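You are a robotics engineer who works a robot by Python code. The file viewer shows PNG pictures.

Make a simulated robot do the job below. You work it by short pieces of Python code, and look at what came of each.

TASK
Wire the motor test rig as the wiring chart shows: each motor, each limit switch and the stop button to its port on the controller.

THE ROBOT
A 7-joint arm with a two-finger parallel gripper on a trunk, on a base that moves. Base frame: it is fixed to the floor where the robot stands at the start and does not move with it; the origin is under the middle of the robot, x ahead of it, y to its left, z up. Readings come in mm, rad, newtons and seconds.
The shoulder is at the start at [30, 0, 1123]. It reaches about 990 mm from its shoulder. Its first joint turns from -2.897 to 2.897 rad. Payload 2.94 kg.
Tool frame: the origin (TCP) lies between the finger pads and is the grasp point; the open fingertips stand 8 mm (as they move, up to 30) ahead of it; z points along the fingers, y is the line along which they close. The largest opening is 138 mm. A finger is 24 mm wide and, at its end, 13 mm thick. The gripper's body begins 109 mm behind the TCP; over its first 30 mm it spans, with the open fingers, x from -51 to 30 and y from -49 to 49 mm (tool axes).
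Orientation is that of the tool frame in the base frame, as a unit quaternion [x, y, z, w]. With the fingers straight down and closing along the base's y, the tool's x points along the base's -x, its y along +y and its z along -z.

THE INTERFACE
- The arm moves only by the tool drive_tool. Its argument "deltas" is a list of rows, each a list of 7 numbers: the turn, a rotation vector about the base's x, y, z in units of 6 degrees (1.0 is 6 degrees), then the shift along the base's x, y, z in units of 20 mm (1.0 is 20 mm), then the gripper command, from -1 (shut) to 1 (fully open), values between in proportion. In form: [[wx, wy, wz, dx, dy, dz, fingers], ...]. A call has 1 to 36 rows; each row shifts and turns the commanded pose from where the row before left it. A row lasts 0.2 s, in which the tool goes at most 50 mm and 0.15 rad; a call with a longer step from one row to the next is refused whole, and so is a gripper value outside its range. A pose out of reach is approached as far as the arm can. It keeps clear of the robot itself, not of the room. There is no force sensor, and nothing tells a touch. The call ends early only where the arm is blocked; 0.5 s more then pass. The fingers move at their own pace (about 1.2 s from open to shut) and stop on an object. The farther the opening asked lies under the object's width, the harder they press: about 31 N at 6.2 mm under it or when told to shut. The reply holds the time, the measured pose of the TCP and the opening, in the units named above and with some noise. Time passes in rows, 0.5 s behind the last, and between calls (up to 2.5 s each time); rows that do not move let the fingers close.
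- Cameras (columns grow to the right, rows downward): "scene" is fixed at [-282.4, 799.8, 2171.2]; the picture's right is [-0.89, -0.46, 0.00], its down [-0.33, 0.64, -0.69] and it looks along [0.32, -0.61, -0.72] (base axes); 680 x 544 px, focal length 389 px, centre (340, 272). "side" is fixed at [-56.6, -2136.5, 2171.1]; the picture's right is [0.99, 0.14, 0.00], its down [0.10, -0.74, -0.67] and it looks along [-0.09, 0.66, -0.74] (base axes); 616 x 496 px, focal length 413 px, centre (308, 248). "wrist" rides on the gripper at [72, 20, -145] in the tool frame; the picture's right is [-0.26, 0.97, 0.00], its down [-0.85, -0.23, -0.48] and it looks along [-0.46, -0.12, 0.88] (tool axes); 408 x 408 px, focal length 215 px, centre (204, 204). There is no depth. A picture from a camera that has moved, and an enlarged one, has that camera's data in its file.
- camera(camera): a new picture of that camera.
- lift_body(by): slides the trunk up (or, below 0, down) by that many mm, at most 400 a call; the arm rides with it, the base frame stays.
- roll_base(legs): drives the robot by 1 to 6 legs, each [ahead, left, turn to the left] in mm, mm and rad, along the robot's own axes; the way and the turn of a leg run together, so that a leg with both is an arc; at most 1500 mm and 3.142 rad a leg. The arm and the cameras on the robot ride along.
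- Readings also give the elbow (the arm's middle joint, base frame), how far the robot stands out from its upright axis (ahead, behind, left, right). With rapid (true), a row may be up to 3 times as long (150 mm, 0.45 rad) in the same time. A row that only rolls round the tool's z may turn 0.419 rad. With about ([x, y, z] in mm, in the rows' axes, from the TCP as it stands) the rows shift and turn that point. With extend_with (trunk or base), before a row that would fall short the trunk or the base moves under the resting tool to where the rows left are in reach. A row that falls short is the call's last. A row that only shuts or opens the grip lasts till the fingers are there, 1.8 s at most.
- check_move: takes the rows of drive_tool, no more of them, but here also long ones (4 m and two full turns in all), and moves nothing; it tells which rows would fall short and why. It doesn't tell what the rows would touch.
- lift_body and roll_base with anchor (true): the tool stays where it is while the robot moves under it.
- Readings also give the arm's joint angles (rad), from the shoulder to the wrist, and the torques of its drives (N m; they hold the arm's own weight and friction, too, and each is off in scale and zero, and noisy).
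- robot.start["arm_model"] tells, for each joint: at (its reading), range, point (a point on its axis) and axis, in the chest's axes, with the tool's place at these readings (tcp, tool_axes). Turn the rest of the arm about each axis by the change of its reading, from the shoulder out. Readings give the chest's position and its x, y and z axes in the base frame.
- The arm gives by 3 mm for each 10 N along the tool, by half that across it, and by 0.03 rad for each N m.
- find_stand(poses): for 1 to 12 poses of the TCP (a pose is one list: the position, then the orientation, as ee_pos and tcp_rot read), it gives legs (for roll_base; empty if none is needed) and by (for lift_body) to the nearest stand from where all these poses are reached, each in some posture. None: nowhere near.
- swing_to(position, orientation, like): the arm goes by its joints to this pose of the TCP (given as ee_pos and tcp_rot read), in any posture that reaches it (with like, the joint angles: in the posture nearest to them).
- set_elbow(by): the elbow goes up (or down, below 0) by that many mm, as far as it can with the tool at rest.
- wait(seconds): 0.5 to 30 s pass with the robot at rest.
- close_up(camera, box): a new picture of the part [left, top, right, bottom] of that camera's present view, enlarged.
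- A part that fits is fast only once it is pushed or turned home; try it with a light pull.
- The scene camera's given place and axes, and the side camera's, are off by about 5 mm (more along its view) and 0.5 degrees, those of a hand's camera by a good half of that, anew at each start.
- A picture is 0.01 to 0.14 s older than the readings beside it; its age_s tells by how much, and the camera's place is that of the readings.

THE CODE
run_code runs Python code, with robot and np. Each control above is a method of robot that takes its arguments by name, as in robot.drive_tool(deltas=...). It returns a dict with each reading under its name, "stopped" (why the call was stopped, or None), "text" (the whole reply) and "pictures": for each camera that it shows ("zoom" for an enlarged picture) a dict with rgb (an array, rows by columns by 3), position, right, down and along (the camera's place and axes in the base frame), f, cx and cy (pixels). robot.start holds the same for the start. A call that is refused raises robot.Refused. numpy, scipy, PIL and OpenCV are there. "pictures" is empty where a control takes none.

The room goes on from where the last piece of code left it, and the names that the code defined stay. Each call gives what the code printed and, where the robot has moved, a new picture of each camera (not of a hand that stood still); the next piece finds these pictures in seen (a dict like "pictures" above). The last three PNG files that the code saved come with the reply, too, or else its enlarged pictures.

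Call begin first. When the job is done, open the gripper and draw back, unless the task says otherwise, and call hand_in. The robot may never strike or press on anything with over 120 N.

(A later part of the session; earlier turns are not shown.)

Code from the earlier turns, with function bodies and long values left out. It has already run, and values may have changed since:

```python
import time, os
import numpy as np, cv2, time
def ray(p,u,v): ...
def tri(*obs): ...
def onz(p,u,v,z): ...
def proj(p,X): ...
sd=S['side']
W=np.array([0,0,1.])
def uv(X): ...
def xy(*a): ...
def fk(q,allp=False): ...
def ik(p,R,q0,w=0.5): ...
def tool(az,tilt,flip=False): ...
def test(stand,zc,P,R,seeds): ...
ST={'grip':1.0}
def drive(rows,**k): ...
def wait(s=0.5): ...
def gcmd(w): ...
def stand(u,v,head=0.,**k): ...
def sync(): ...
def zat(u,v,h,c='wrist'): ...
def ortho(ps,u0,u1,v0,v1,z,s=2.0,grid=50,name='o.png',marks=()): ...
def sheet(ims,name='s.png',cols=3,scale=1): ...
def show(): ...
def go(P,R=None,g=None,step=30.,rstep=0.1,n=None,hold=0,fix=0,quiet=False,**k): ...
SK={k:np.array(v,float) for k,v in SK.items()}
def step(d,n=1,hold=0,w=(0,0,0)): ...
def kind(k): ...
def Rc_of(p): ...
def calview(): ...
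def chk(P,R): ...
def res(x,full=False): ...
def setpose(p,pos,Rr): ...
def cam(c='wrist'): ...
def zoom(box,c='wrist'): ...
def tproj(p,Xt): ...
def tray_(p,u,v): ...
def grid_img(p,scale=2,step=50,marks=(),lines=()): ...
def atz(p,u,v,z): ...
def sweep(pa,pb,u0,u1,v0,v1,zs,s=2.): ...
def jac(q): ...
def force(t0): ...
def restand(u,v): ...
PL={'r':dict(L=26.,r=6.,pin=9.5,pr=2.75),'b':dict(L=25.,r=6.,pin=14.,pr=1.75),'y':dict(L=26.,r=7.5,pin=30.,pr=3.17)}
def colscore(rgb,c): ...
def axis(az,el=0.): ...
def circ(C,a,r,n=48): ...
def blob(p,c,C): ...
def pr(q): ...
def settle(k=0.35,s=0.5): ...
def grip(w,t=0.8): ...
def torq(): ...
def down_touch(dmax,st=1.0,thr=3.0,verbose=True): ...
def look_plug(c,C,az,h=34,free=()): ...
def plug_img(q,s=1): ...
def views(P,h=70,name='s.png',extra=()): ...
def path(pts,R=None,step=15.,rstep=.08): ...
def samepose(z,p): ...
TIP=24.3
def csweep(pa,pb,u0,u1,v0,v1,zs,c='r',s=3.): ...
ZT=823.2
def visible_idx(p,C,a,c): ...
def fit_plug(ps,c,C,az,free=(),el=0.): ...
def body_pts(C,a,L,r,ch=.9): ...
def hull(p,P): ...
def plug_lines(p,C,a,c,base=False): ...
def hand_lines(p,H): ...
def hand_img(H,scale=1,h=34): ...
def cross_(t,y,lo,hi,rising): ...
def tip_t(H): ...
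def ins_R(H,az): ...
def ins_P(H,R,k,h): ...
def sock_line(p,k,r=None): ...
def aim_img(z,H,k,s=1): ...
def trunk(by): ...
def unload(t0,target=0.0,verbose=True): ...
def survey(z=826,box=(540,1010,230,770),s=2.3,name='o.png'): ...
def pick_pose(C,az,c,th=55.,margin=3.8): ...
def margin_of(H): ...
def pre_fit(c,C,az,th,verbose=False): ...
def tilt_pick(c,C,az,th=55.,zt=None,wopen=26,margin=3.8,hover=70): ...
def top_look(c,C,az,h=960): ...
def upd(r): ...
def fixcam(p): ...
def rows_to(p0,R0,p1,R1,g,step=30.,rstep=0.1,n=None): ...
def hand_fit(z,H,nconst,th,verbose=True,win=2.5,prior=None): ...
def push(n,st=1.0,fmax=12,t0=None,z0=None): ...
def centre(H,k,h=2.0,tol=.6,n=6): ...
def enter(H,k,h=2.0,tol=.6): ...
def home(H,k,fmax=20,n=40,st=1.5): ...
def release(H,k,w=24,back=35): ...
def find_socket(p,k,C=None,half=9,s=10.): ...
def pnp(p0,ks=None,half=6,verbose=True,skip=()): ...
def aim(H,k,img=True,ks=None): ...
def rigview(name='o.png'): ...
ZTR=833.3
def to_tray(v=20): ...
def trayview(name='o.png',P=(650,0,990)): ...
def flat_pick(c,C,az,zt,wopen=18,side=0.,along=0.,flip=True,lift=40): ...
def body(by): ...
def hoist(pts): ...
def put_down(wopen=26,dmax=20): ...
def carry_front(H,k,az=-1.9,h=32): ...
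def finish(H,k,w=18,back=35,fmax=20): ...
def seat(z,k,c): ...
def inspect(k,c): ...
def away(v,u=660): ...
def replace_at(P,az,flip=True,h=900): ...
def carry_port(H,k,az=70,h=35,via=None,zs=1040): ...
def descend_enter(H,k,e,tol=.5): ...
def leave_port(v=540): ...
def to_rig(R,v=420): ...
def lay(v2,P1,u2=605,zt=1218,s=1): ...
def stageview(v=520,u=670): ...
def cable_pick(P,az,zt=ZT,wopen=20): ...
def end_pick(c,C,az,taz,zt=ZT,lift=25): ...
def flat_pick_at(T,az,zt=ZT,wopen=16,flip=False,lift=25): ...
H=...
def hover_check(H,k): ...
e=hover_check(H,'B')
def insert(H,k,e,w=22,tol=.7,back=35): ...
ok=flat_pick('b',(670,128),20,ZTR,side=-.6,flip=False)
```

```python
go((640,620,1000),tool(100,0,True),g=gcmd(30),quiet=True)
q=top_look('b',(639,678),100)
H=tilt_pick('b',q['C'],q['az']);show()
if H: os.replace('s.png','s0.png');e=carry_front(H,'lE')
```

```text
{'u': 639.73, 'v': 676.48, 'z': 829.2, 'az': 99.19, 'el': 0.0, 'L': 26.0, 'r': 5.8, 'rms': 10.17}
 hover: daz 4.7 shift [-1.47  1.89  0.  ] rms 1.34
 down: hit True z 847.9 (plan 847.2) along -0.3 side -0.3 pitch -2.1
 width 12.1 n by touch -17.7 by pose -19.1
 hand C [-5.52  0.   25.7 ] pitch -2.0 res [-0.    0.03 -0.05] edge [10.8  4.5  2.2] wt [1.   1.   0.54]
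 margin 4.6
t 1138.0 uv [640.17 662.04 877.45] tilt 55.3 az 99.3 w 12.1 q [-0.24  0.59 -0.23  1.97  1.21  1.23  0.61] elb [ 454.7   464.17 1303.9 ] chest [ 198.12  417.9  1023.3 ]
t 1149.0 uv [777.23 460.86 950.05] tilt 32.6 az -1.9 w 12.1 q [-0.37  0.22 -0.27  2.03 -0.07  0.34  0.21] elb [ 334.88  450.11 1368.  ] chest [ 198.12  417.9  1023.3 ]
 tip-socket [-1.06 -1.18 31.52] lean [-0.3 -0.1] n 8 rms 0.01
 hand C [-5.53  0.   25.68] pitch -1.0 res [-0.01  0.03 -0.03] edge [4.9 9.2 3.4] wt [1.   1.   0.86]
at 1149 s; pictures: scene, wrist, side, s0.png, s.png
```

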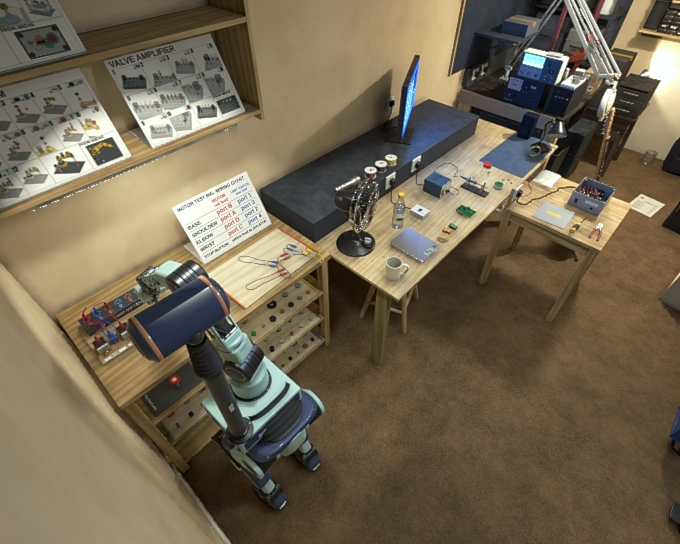

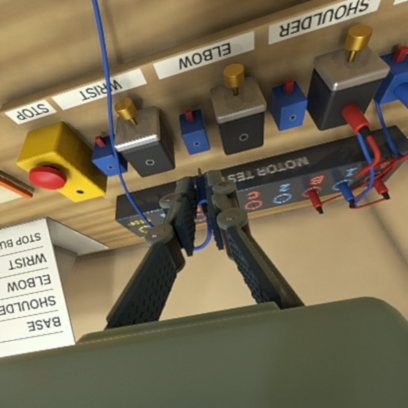

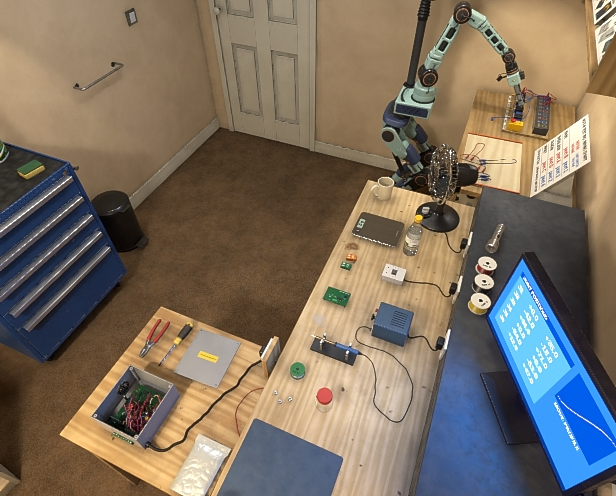

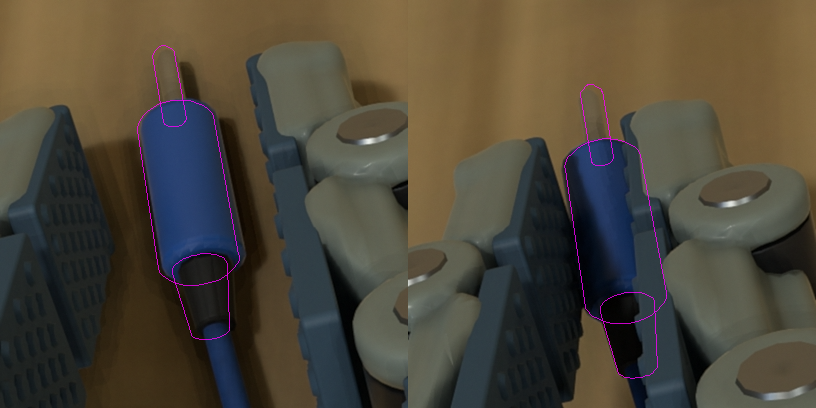

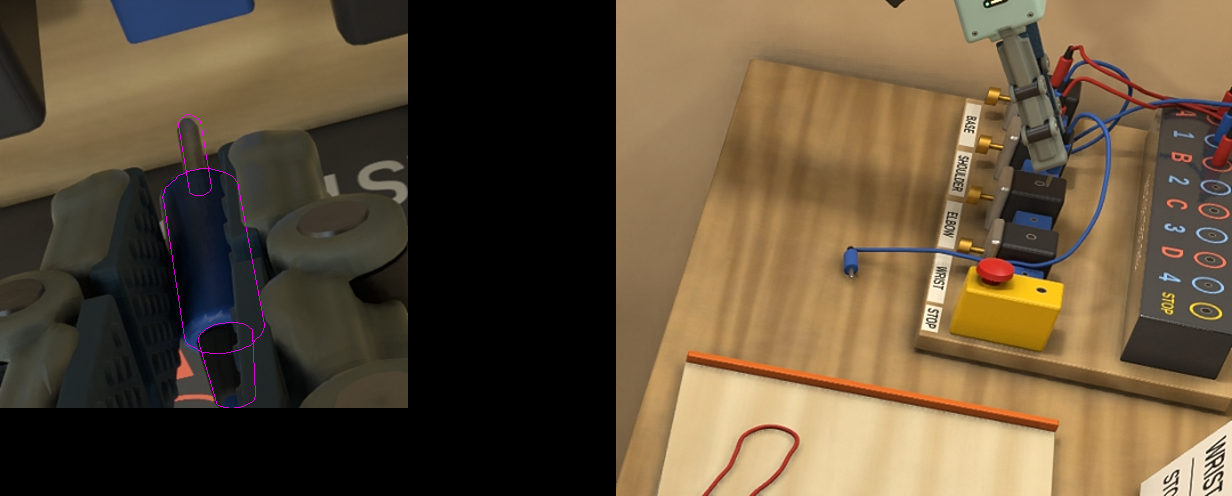

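```python
if insert(H,'lE',e,w=18): p=away(450,650)
```

```text
tip-socket [-0.3  -0.54  3.68] lean [-0.3 -0.1] n 8 rms 0.01
 tip-socket [-0.9   0.26  2.24] lean [-0.3 -0.1] n 8 rms 0.02
 tip-socket [-0.23 -0.49  2.2 ] lean [-0.3 -0.1] n 8 rms 0.01
  down/force 0.4/-0.5 1.7/-0.3 1.8/-0.1 3.8/-0.4 4.3/0.9 4.8/1.6 5.3/1.7 7.8/2.4 7.8/2.3 F [ 1.87  1.56 -2.25]
 tip-socket [ 0.45  0.4  -4.58] lean [-0.3 -0.2] n 7 rms 0.01
  down/force 6.8/3.6 11.3/3.0 11.6/3.7 11.1/6.2 11.4/7.0 11.9/8.1 12.4/9.8 13.7/8.3 16.5/8.0 16.7/8.8 16.8/11.9 16.8/13.8 16.9/17.8 17.1/20.8 F [  2.8    0.18 -20.76]
 tip-socket [  1.61   0.22 -14.79] lean [1.1 0. ] n 7 rms 0.05
  F [-4.03  0.99  2.66] meas [780.38 462.33 902.45]
 tip-socket [  1.19   0.19 -14.7 ] lean [-0.2 -0.2] n 7 rms 0.05
 seat gap (edge strength) lE [(0.24, 1.7), (0.36, 10.0)] n 6 rms 0.04
at 1190 s; pictures: scene, wrist, side, s.png, o.png
```

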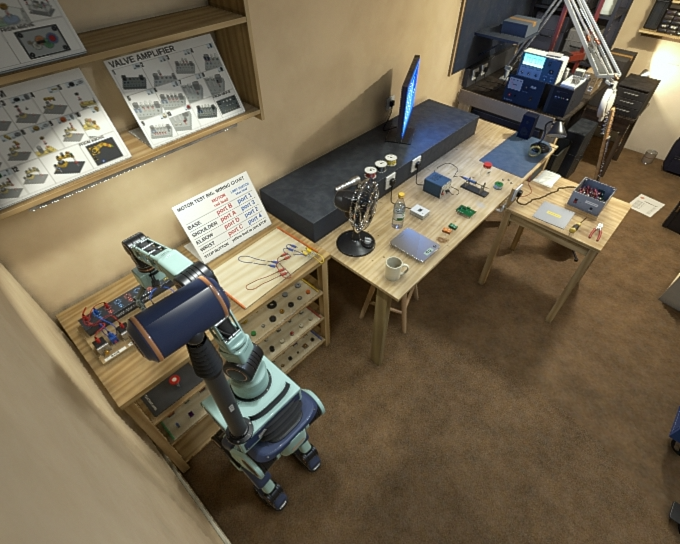

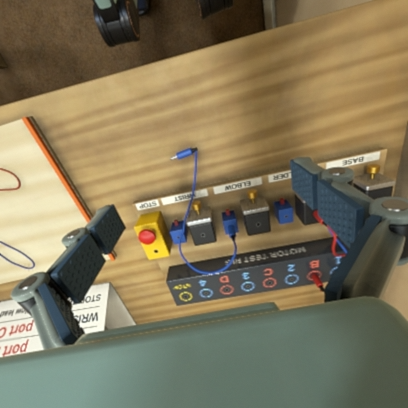

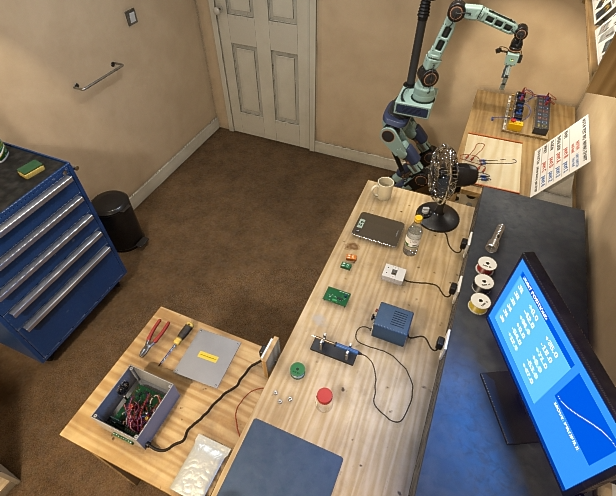

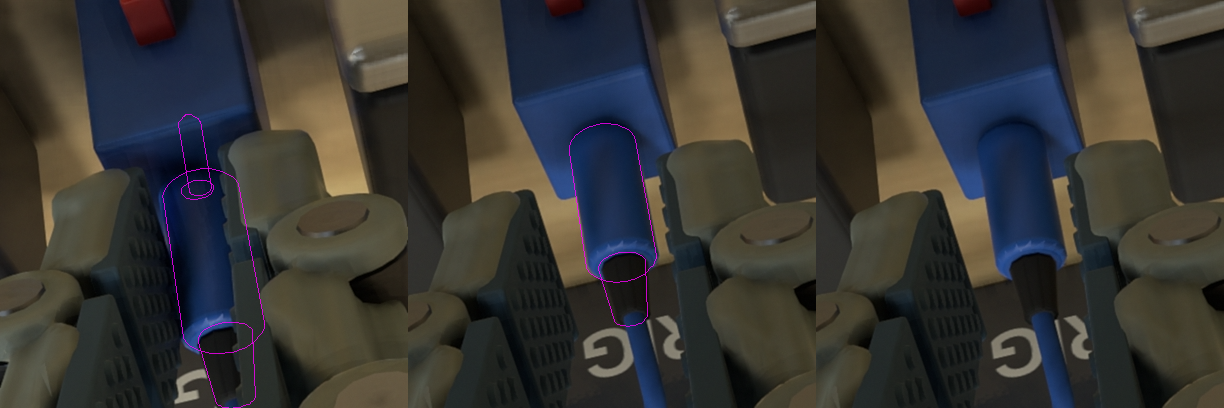

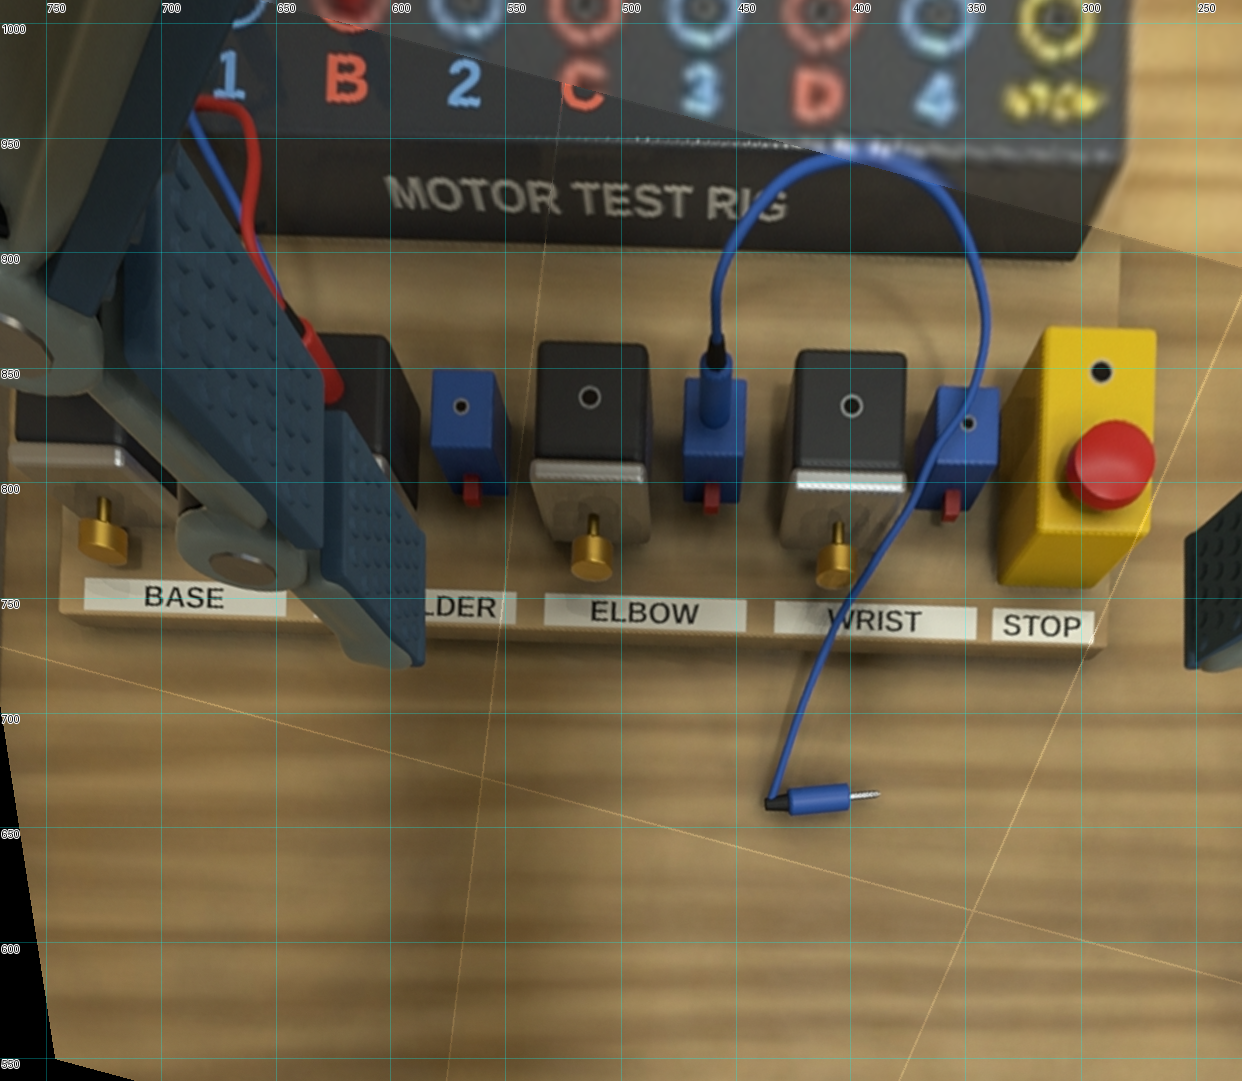

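```python
def top_look(c,C,az,h=950):
    r=go((C[0],C[1],h+30),tool(az,0,True),g=gcmd(60),quiet=True);go((C[0],C[1],h),quiet=True);settle(s=.8)
    q=look_plug(c,[C[0],C[1],C[2] if len(C)>2 else ZT+PL[c]['r']+.2],az);pr(q)
    if q['rms']>.9: sheet([plug_img(q)]);raise Exception('poor fit')
    return q
q=top_look('b',(662,414),-85)
H=tilt_pick('b',q['C'],q['az'],wopen=23);show()
```

```text
{'u': 661.96, 'v': 415.91, 'z': 829.2, 'az': -84.96, 'el': 0.0, 'L': 26.0, 'r': 5.8, 'rms': 0.35}
 hover: daz 0.1 shift [1.45 0.29 0.  ] rms 0.73
 down: hit True z 847.1 (plan 847.2) along -1.0 side 0.6 pitch -1.6
 width 11.9 n by touch -17.7 by pose -18.6
 hand C [-7.03  0.   22.93] pitch 0.8 res [-0.01  0.02 -0.  ] edge [13.   2.4  1.3] wt [1.  0.6 0. ]
 margin 0.8
t 1210.5 uv [660.87 434.49 876.25] tilt 55.2 az -84.9 w 11.9 q [-0.8   0.66 -0.33  1.87 -0.72  1.2  -0.71] elb [ 411.45  585.22 1287.7 ] chest [ 197.57  418.48 1022.9 ]
at 1210 s; pictures: scene, wrist, side, s.png
```

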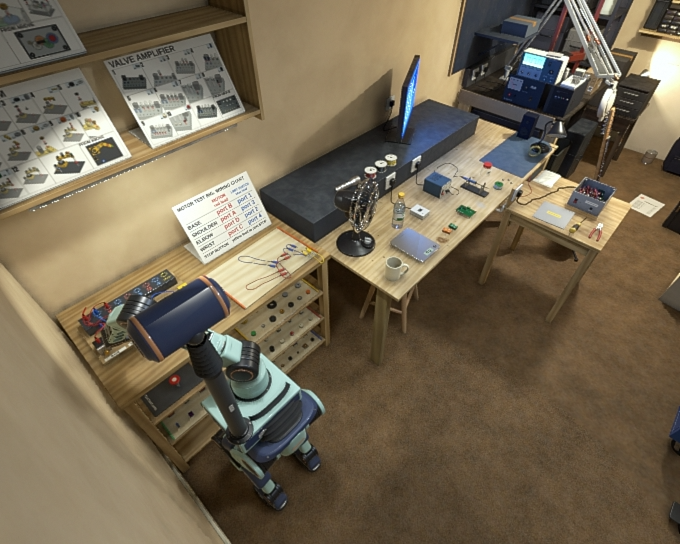

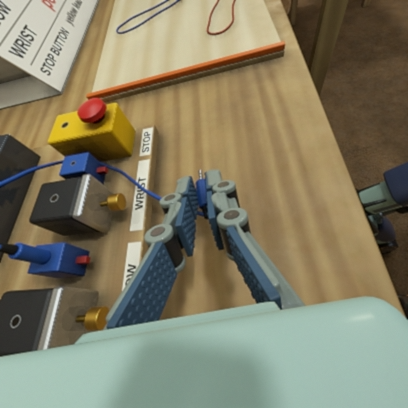

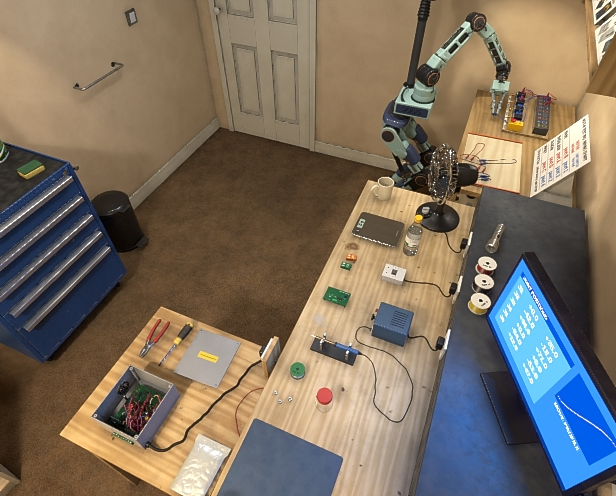

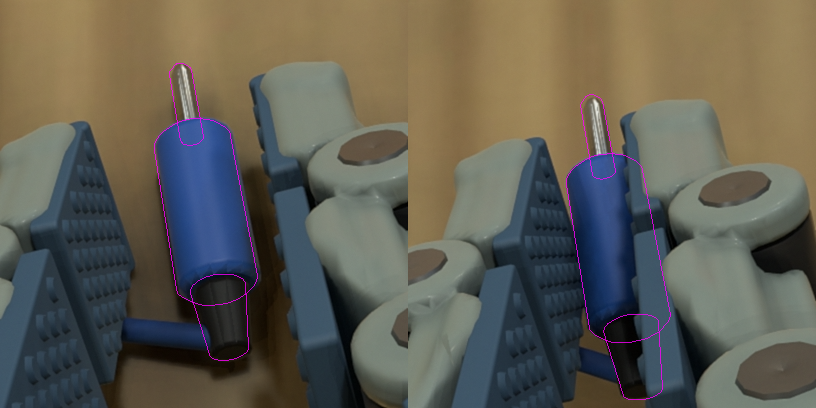

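```python
def regrip(H,az,back):
    c=H['c'];th=H['th'];d=PL[c];t_=np.radians(th)
    step((0,0,-25),n=3);wait(.5);hit,f=down_touch(9,verbose=False);step((0,0,1.5));grip(2*d['r']+5,.6)
    step((0,0,1.5));step(-axis(az)*back);wait(.5);hit,f=down_touch(6,verbose=False);step((0,0,1.8));wait(.5)
    w=grip(0,1.);n=ZT+d['r']+.2-uv(cam()['tcp'])[2];n=.7*n+.3*(-19.5 if c!='y' else -18.)
    step((0,0,30),n=3);wait(.5);H=dict(H);H['C']=H['C']+H['a']*back;z,_=hand_img(H);H=hand_fit(z,H,n,th,win=3.5);print(w,' margin %.1f'%margin_of(H))
    sheet([grid_img(z,1,0,lines=hand_lines(z,H))]);return H
H=regrip(H,-85,3.2)
```

```text
hand C [-5.8   0.   23.31] pitch -0.0 res [ 0. -0. -0.] edge [14.4  3.   1.1] wt [1.   0.74 0.  ]
12.1  margin 2.0
at 1230 s; pictures: scene, wrist, side, s.png
```

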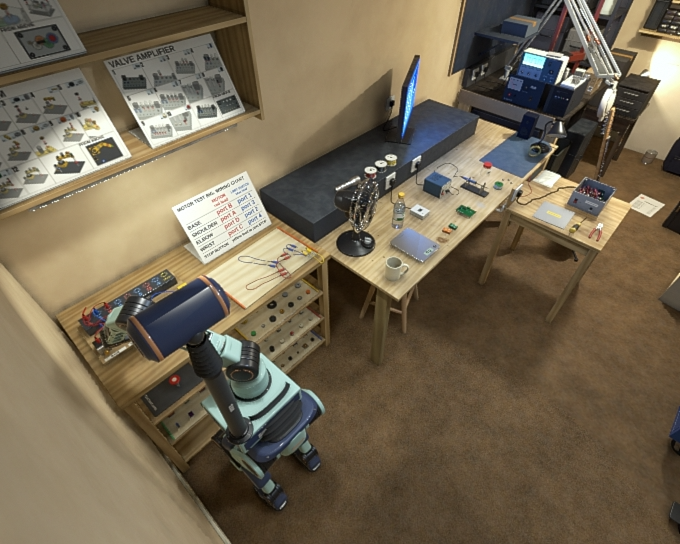

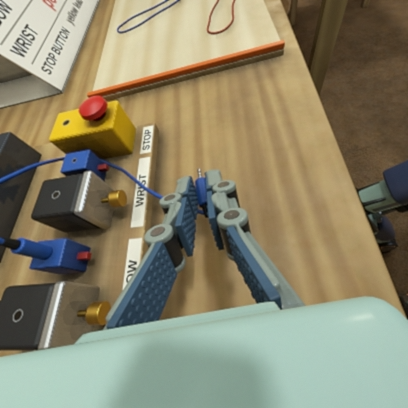

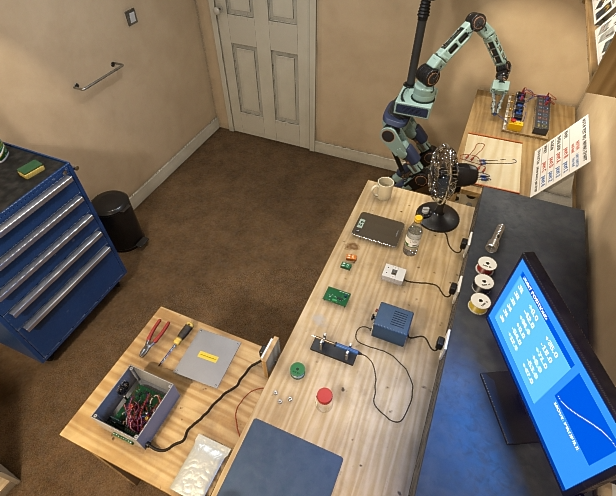

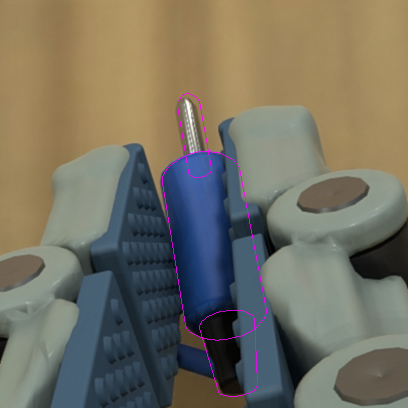

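```python
R=ins_R(H,70);T=ins_P(H,R,'2',35)
go((690,430,1010),step=15,quiet=True)
go((750,450,1110),R,step=15,rstep=.08,quiet=True)
path([(830,520,1120),(880,580,1070),(T[0]-20,T[1]+25,1010),T+[0,5,20],T],step=12)
e=hover_check(H,'2')
```

```text
t 1244.4 uv [934.45 533.64 961.9 ] tilt 35.0 az 69.7 w 12.1 q [-0.07  0.9  -0.24  0.88  0.81  1.29 -1.5 ] elb [ 531.16  425.86 1220.6 ] chest [ 198.33  417.02 1022.1 ]
 tip-socket [ 0.32 -1.41 35.37] lean [0.3 0. ] n 4 rms 0.04
 hand C [-5.69  0.   23.47] pitch 1.7 res [-0.01  0.01 -0.  ] edge [6.2 9.6 0.4] wt [1. 1. 0.]
at 1244 s; pictures: scene, wrist, side, s.png
```

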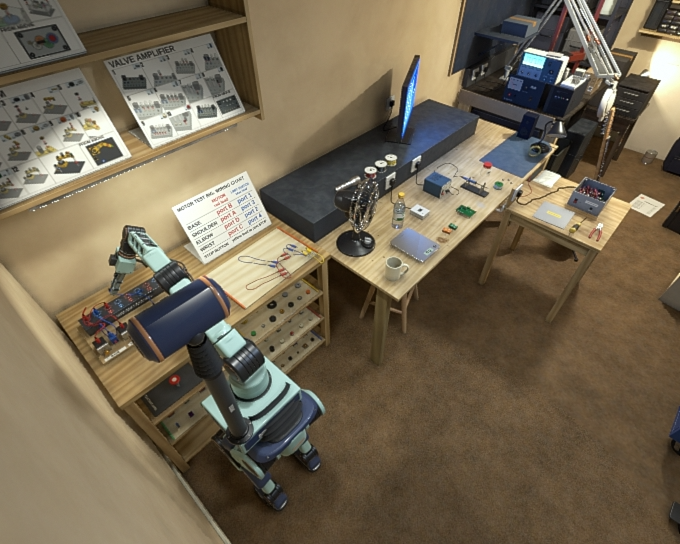

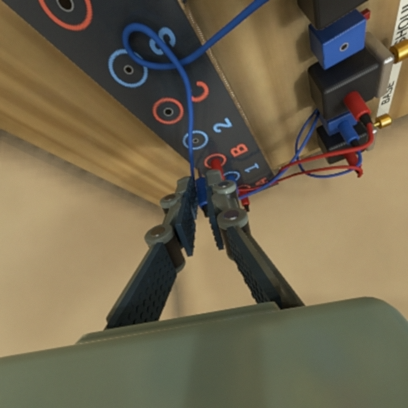

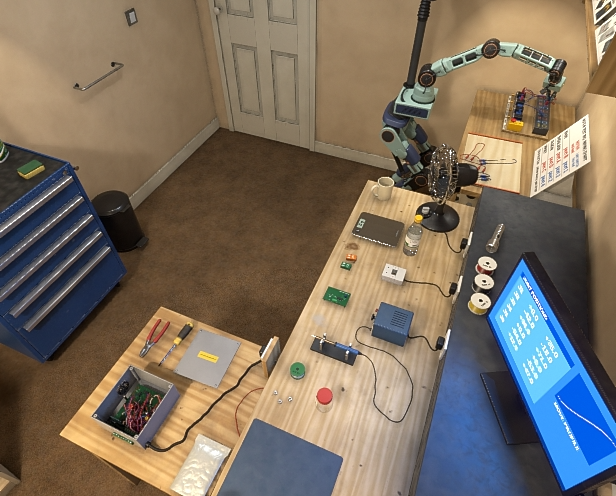

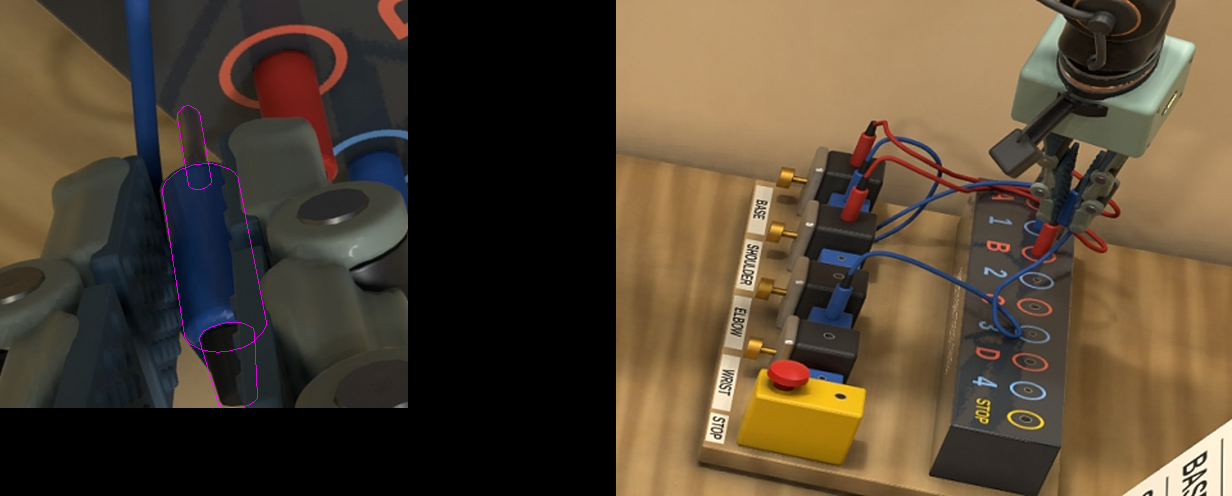

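```python
def sideview(P=(860,500,900),h=40): return zat(*proj(sd,xy(P)),h,'side')
path([(900,540,1020),(800,560,1060),(760,560,1060)],step=12);wait(1.);v1=sideview()
path([(820,545,1010),(845,530,960)],step=10);wait(1.);v2=sideview();show()
sheet([v1,v2])
```

```text
t 1254.0 uv [845.57 530.3  961.6 ] tilt 35.0 az 69.7 w 12.1 q [-0.11  0.61 -0.25  1.41  0.83  1.12 -1.69] elb [ 465.7   431.23 1298.1 ] chest [ 198.72  417.53 1023.2 ]
at 1254 s; pictures: scene, wrist, side, s.png
```

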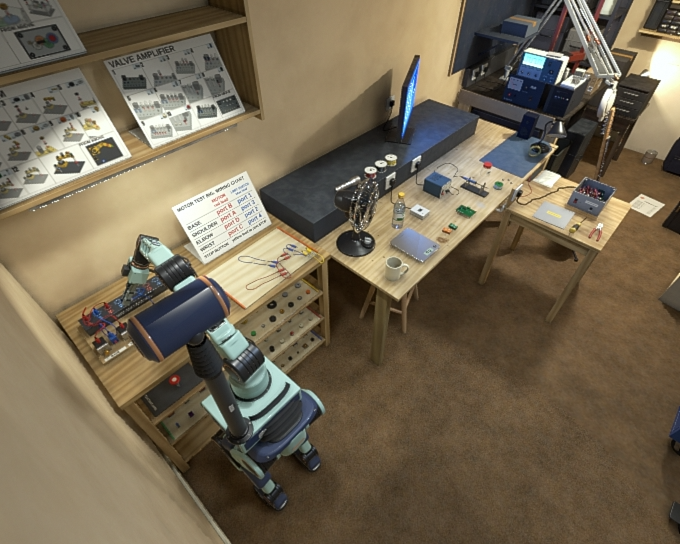

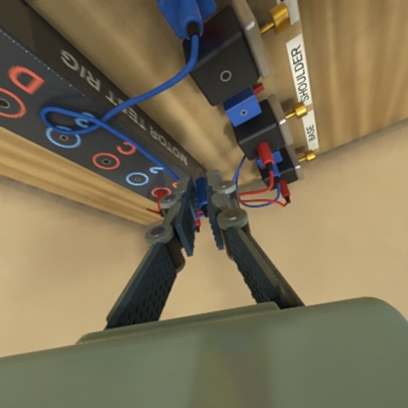

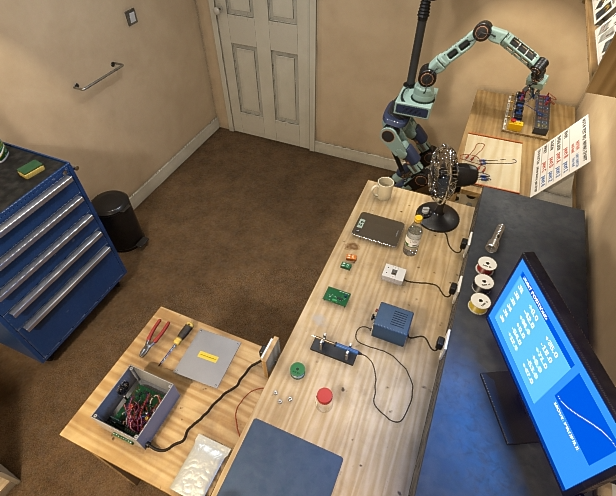

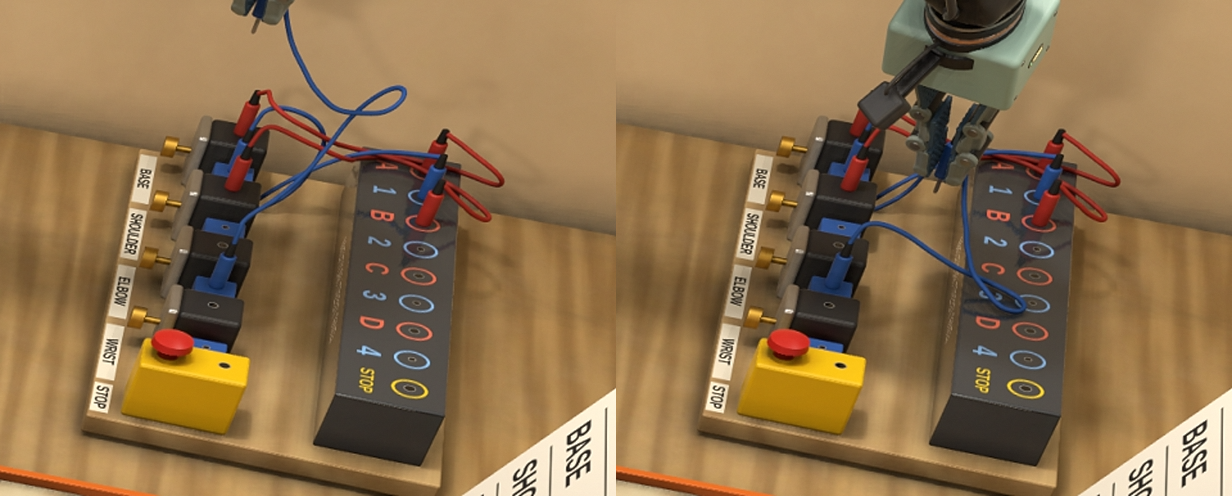

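```python
path([(880,535,965),T],step=8);e=hover_check(H,'2')
```

```text
t 1257.8 uv [933.34 532.24 964.1 ] tilt 35.1 az 69.8 w 12.1 q [-0.06  0.9  -0.23  0.89  0.81  1.28 -1.51] elb [ 528.34  424.77 1220.9 ] chest [ 198.72  417.53 1023.2 ]
 tip-socket [-0.43 -3.3  36.43] lean [0.3 0. ] n 4 rms 0.06
 hand C [-5.69  0.   23.46] pitch 1.7 res [-0.01  0.01 -0.  ] edge [7.1 9.3 0.4] wt [1. 1. 0.]
at 1258 s; pictures: scene, wrist, side, s.png
```

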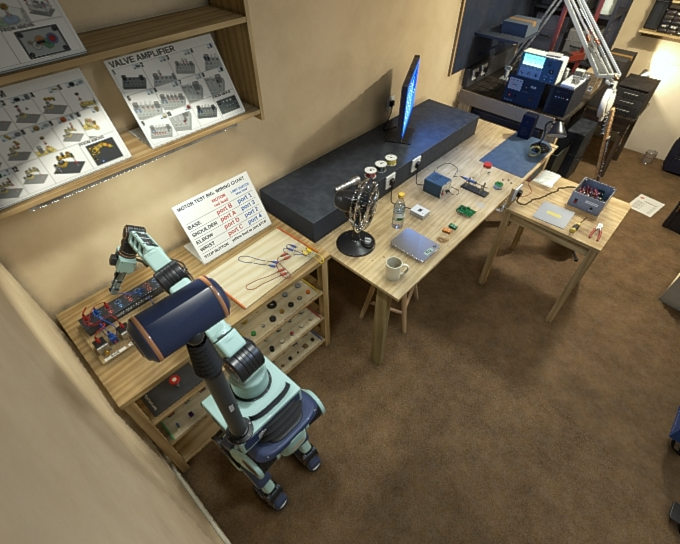

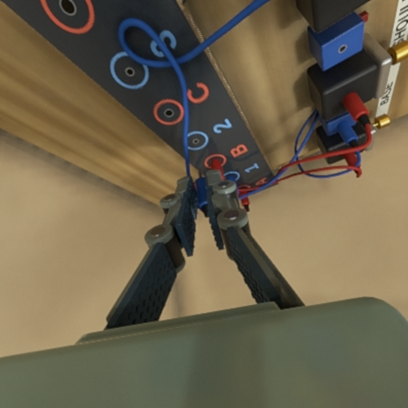

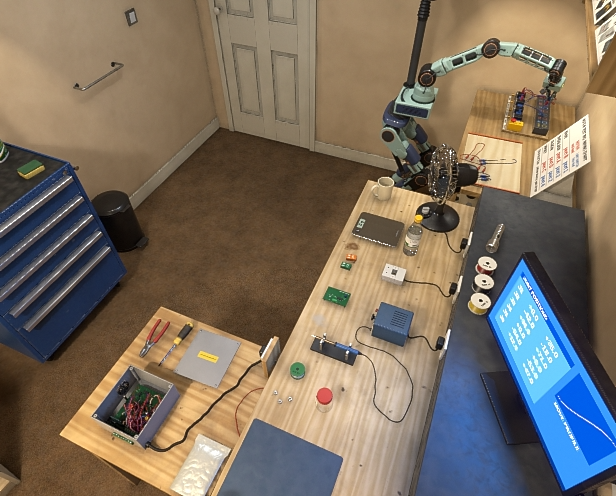

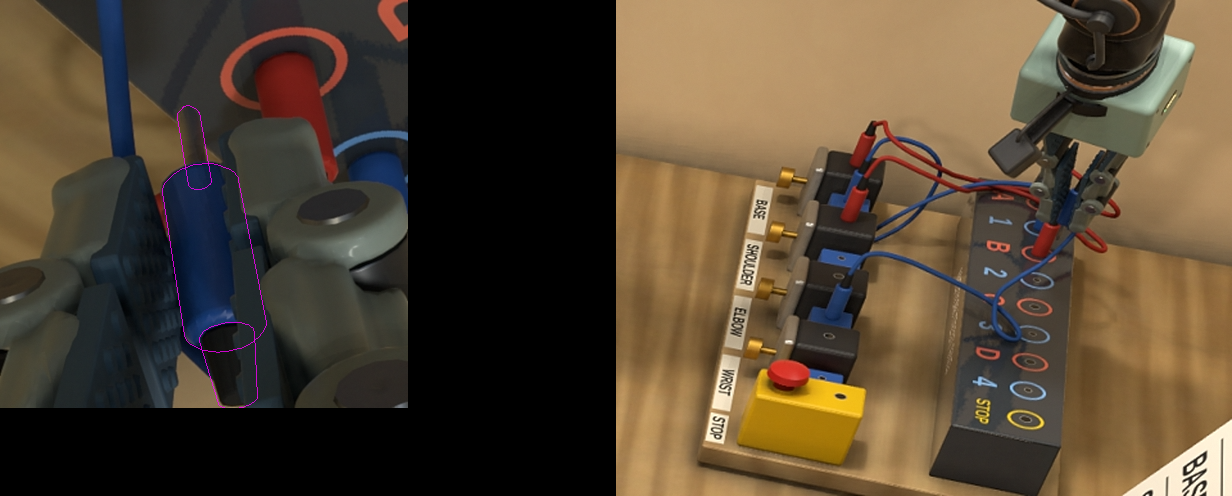

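```python
R=ins_R(H,5);T=ins_P(H,R,'2',35)
go(uv(ST['pc'])+[0,0,15],quiet=True)
go(T+[0,0,15],R,step=8,rstep=.06,quiet=True);go(T+[0,0,-20],step=6,quiet=True)
e=hover_check(H,'2')
```

```text
t 1265.5 uv [923.35 550.48 942.8 ] tilt 34.9 az 5.2 w 12.1 q [-0.69  0.69 -0.71  1.49  0.7   0.55 -0.36] elb [ 434.88  556.6  1280.3 ] chest [ 198.72  417.53 1023.8 ]
 tip-socket [ 1.27 -0.6  16.2 ] lean [ 0.  -0.1] n 3 rms 0.00
 hand C [-5.7   0.   23.46] pitch 1.5 res [-0.01  0.01 -0.  ] edge [2.9 9.  0.5] wt [0.74 1.   0.  ]
at 1265 s; pictures: scene, wrist, side, s.png
```

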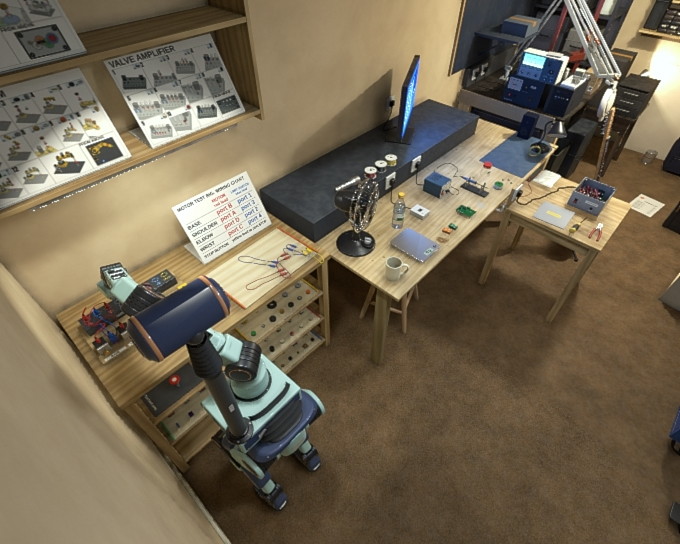

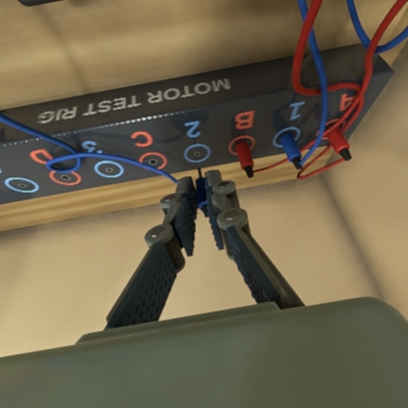

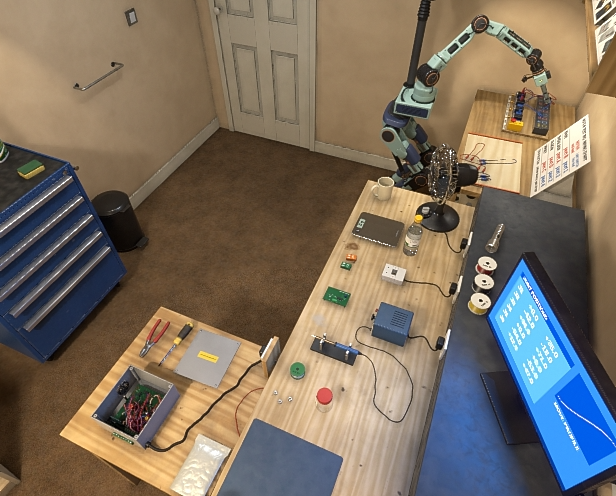

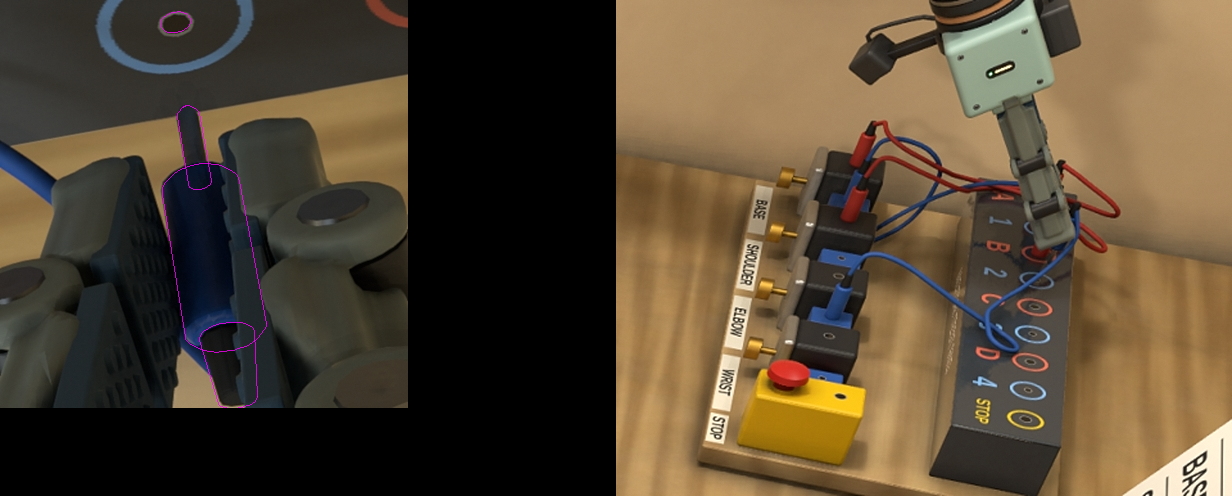

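```python
src=open('lib17.py').read().replace("if k in USED or k in skip: continue","if (k in USED and k not in PORTS) or k in skip: continue")
open('lib17.py','w').write(src);exec(src)
p=pnp(cam())
e,a,z=aim(H,'2')
if insert(H,'2',e): p=leave_port(500)
```

```text
pnp [('1', 0.72), ('B', 0.82), ('2', 0.94), ('3', 0.94), ('4', 0.93)] dtcp [-1.08 -0.67  0.49] rms 0.024
 tip-socket [ 1.29 -0.6  16.19] lean [ 0.  -0.1] n 5 rms 0.02
 tip-socket [ 1.31 -0.57  3.84] lean [ 0.  -0.1] n 5 rms 0.02
 tip-socket [ 0.28 -0.27  2.41] lean [ 0.  -0.1] n 5 rms 0.03
  down/force 2.0/0.1 1.9/0.1 1.4/0.8 5.2/0.6 5.2/1.3 5.7/2.2 5.9/2.5 6.6/3.6 6.6/3.7 F [ 0.47 -0.17 -3.66]
 tip-socket [-0.79  0.17 -2.99] lean [ 0.1 -0. ] n 5 rms 0.03
  down/force 9.4/3.0 9.3/4.2 9.9/5.7 10.7/8.3 11.2/10.0 12.3/11.3 12.6/12.8 13.5/12.5 14.9/11.5 15.5/12.0 15.5/14.0 15.6/15.3 15.7/16.9 15.7/19.7 15.9/20.4 F [  2.06  -0.62 -20.37]
 tip-socket [ -0.05   0.18 -12.56] lean [1.4 0.2] n 4 rms 0.05
NOT HOME
at 1291 s; pictures: scene, wrist, side, s0.png, s.png
```

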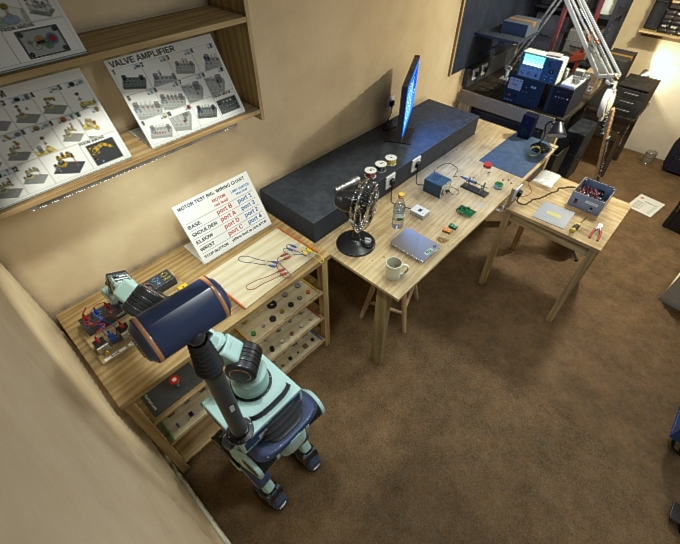

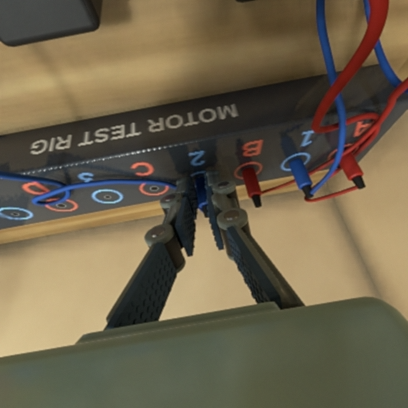

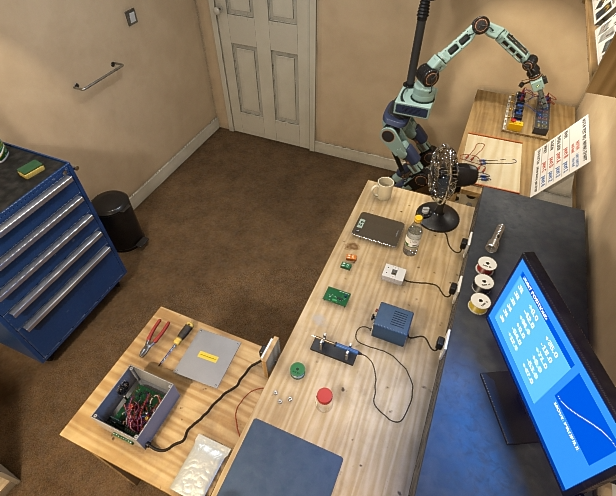

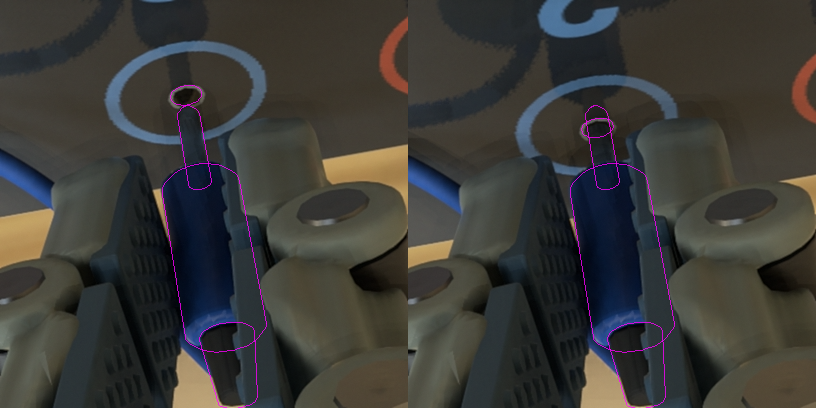

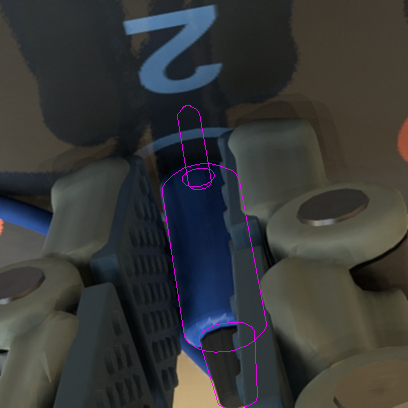

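```python
i1,z1=release(H,'2',22);sheet([grid_img(z1,2,0,lines=plug_lines(z1,SK['2']+[0,0,13],-W,'b')[::2]),grid_img(z1,2,0)],scale=.8)
```

```text
F [ 2.59 -1.79  3.92] meas [921.   550.33 915.08]
 tip-socket [ -0.88   0.04 -12.46] lean [-0.5 -0. ] n 4 rms 0.05
 seat gap (edge strength) 2 [(0.2, 4.1), (1.02, 10.1)] n 6 rms 0.06
at 1305 s; pictures: scene, wrist, side, s.png
```

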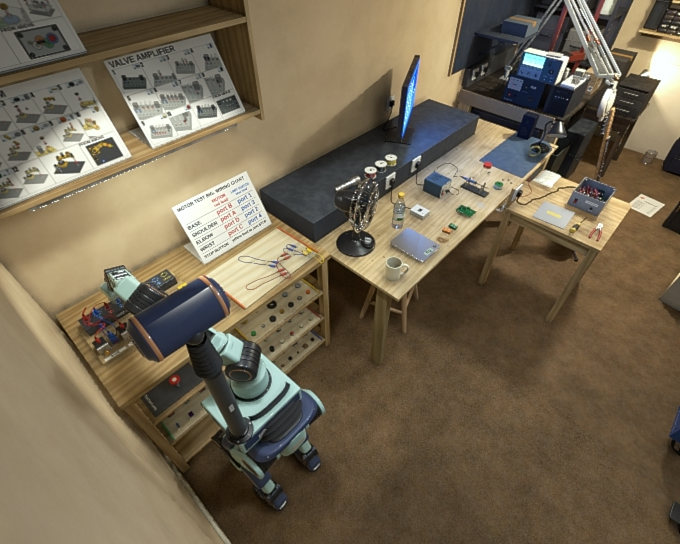

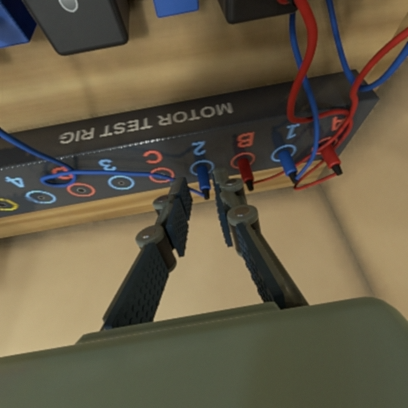

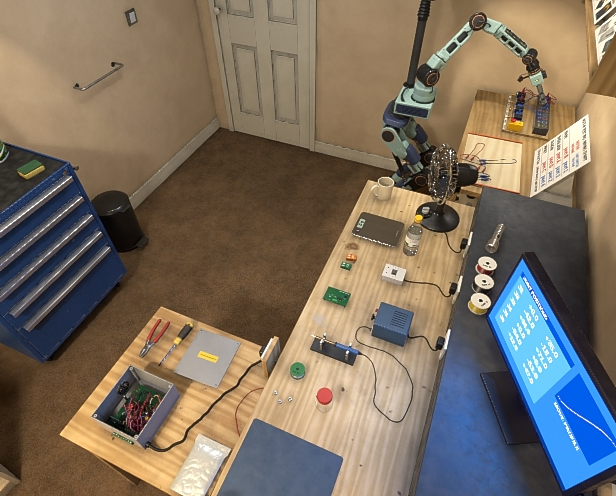

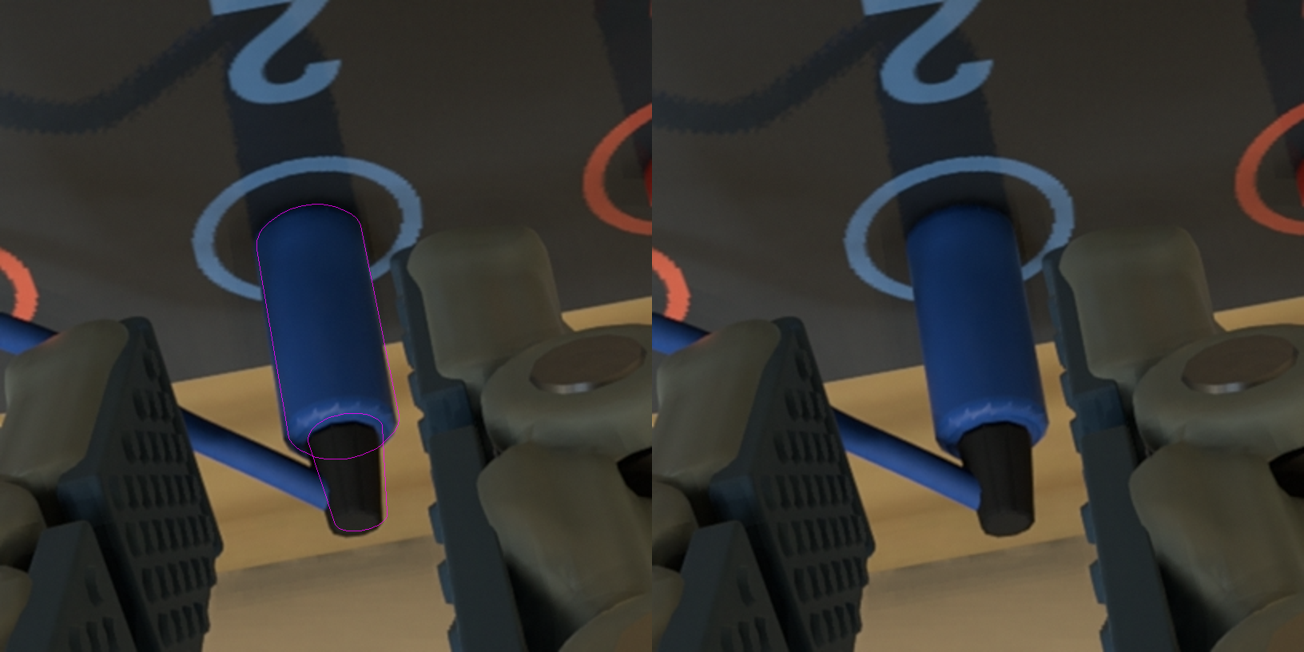

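```python
def repush(k,c,az,margin=5.5,w=22,fmax=22):
    d=PL[c];t_=np.radians(55);a0=np.array([np.cos(t_),0,np.sin(t_)]);n=np.array([np.sin(t_),0,-np.cos(t_)])
    Hh=dict(C=a0*(np.array([12,0,TIP])@a0+margin-d['L']/2)+n*-18.5,a=a0,c=c,n=-18.5,th=55.)
    R=ins_R(Hh,az);T=ins_P(Hh,R,k,-d['pin']);zt=uv(R[:,2])
    go(T-zt*35,R,g=gcmd(w),step=10,quiet=True);settle();go(T,step=6,quiet=True);wait(.6)
    for i in range(3):
        e,a,z=aim(Hh,k);e[2]+=d['pin']
        if np.linalg.norm(e)<1.: break
        step(-e*.8);wait(.6)
    t0=torq();print(grip(0,1.));e0,a,z=aim(Hh,k);ST['t0']=t0;ST['z0']=uv(ST['p'])
    push(30,1.5,fmax,t0,ST['z0']);unload(t0,-1.,False);e1,a,z=aim(Hh,k);print(' further travel %.2f'%(e0[2]-e1[2]))
    grip(w);step(-zt*35,n=4);wait(.5);i1,z1=inspect(k,c);sheet([i1,z1])
repush('2','b',5)
p=leave_port(500)
```

```text
tip-socket [ -0.42  -0.9  -12.4 ] lean [-0.2  0.1] n 5 rms 0.03
 tip-socket [  0.29  -0.22 -13.28] lean [-0.2  0.1] n 5 rms 0.03
12.1
 tip-socket [  0.3    0.14 -13.57] lean [-0.2  0.1] n 5 rms 0.03
  down/force -0.0/1.5 0.1/4.8 0.1/5.9 0.2/7.0 0.2/8.5 0.1/11.2 0.3/13.7 0.3/15.2 0.5/17.9 0.6/19.0 1.6/20.5 1.7/21.9 1.6/24.8 F [  4.21  -2.34 -24.77]
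 tip-socket [  1.27   0.19 -14.51] lean [0.  0.2] n 5 rms 0.08
 further travel 0.94
 seat gap (edge strength) 2 [(-0.13, 3.8), (0.36, 9.5)] n 5 rms 0.03
at 1336 s; pictures: scene, wrist, side, s.png, o.png
```

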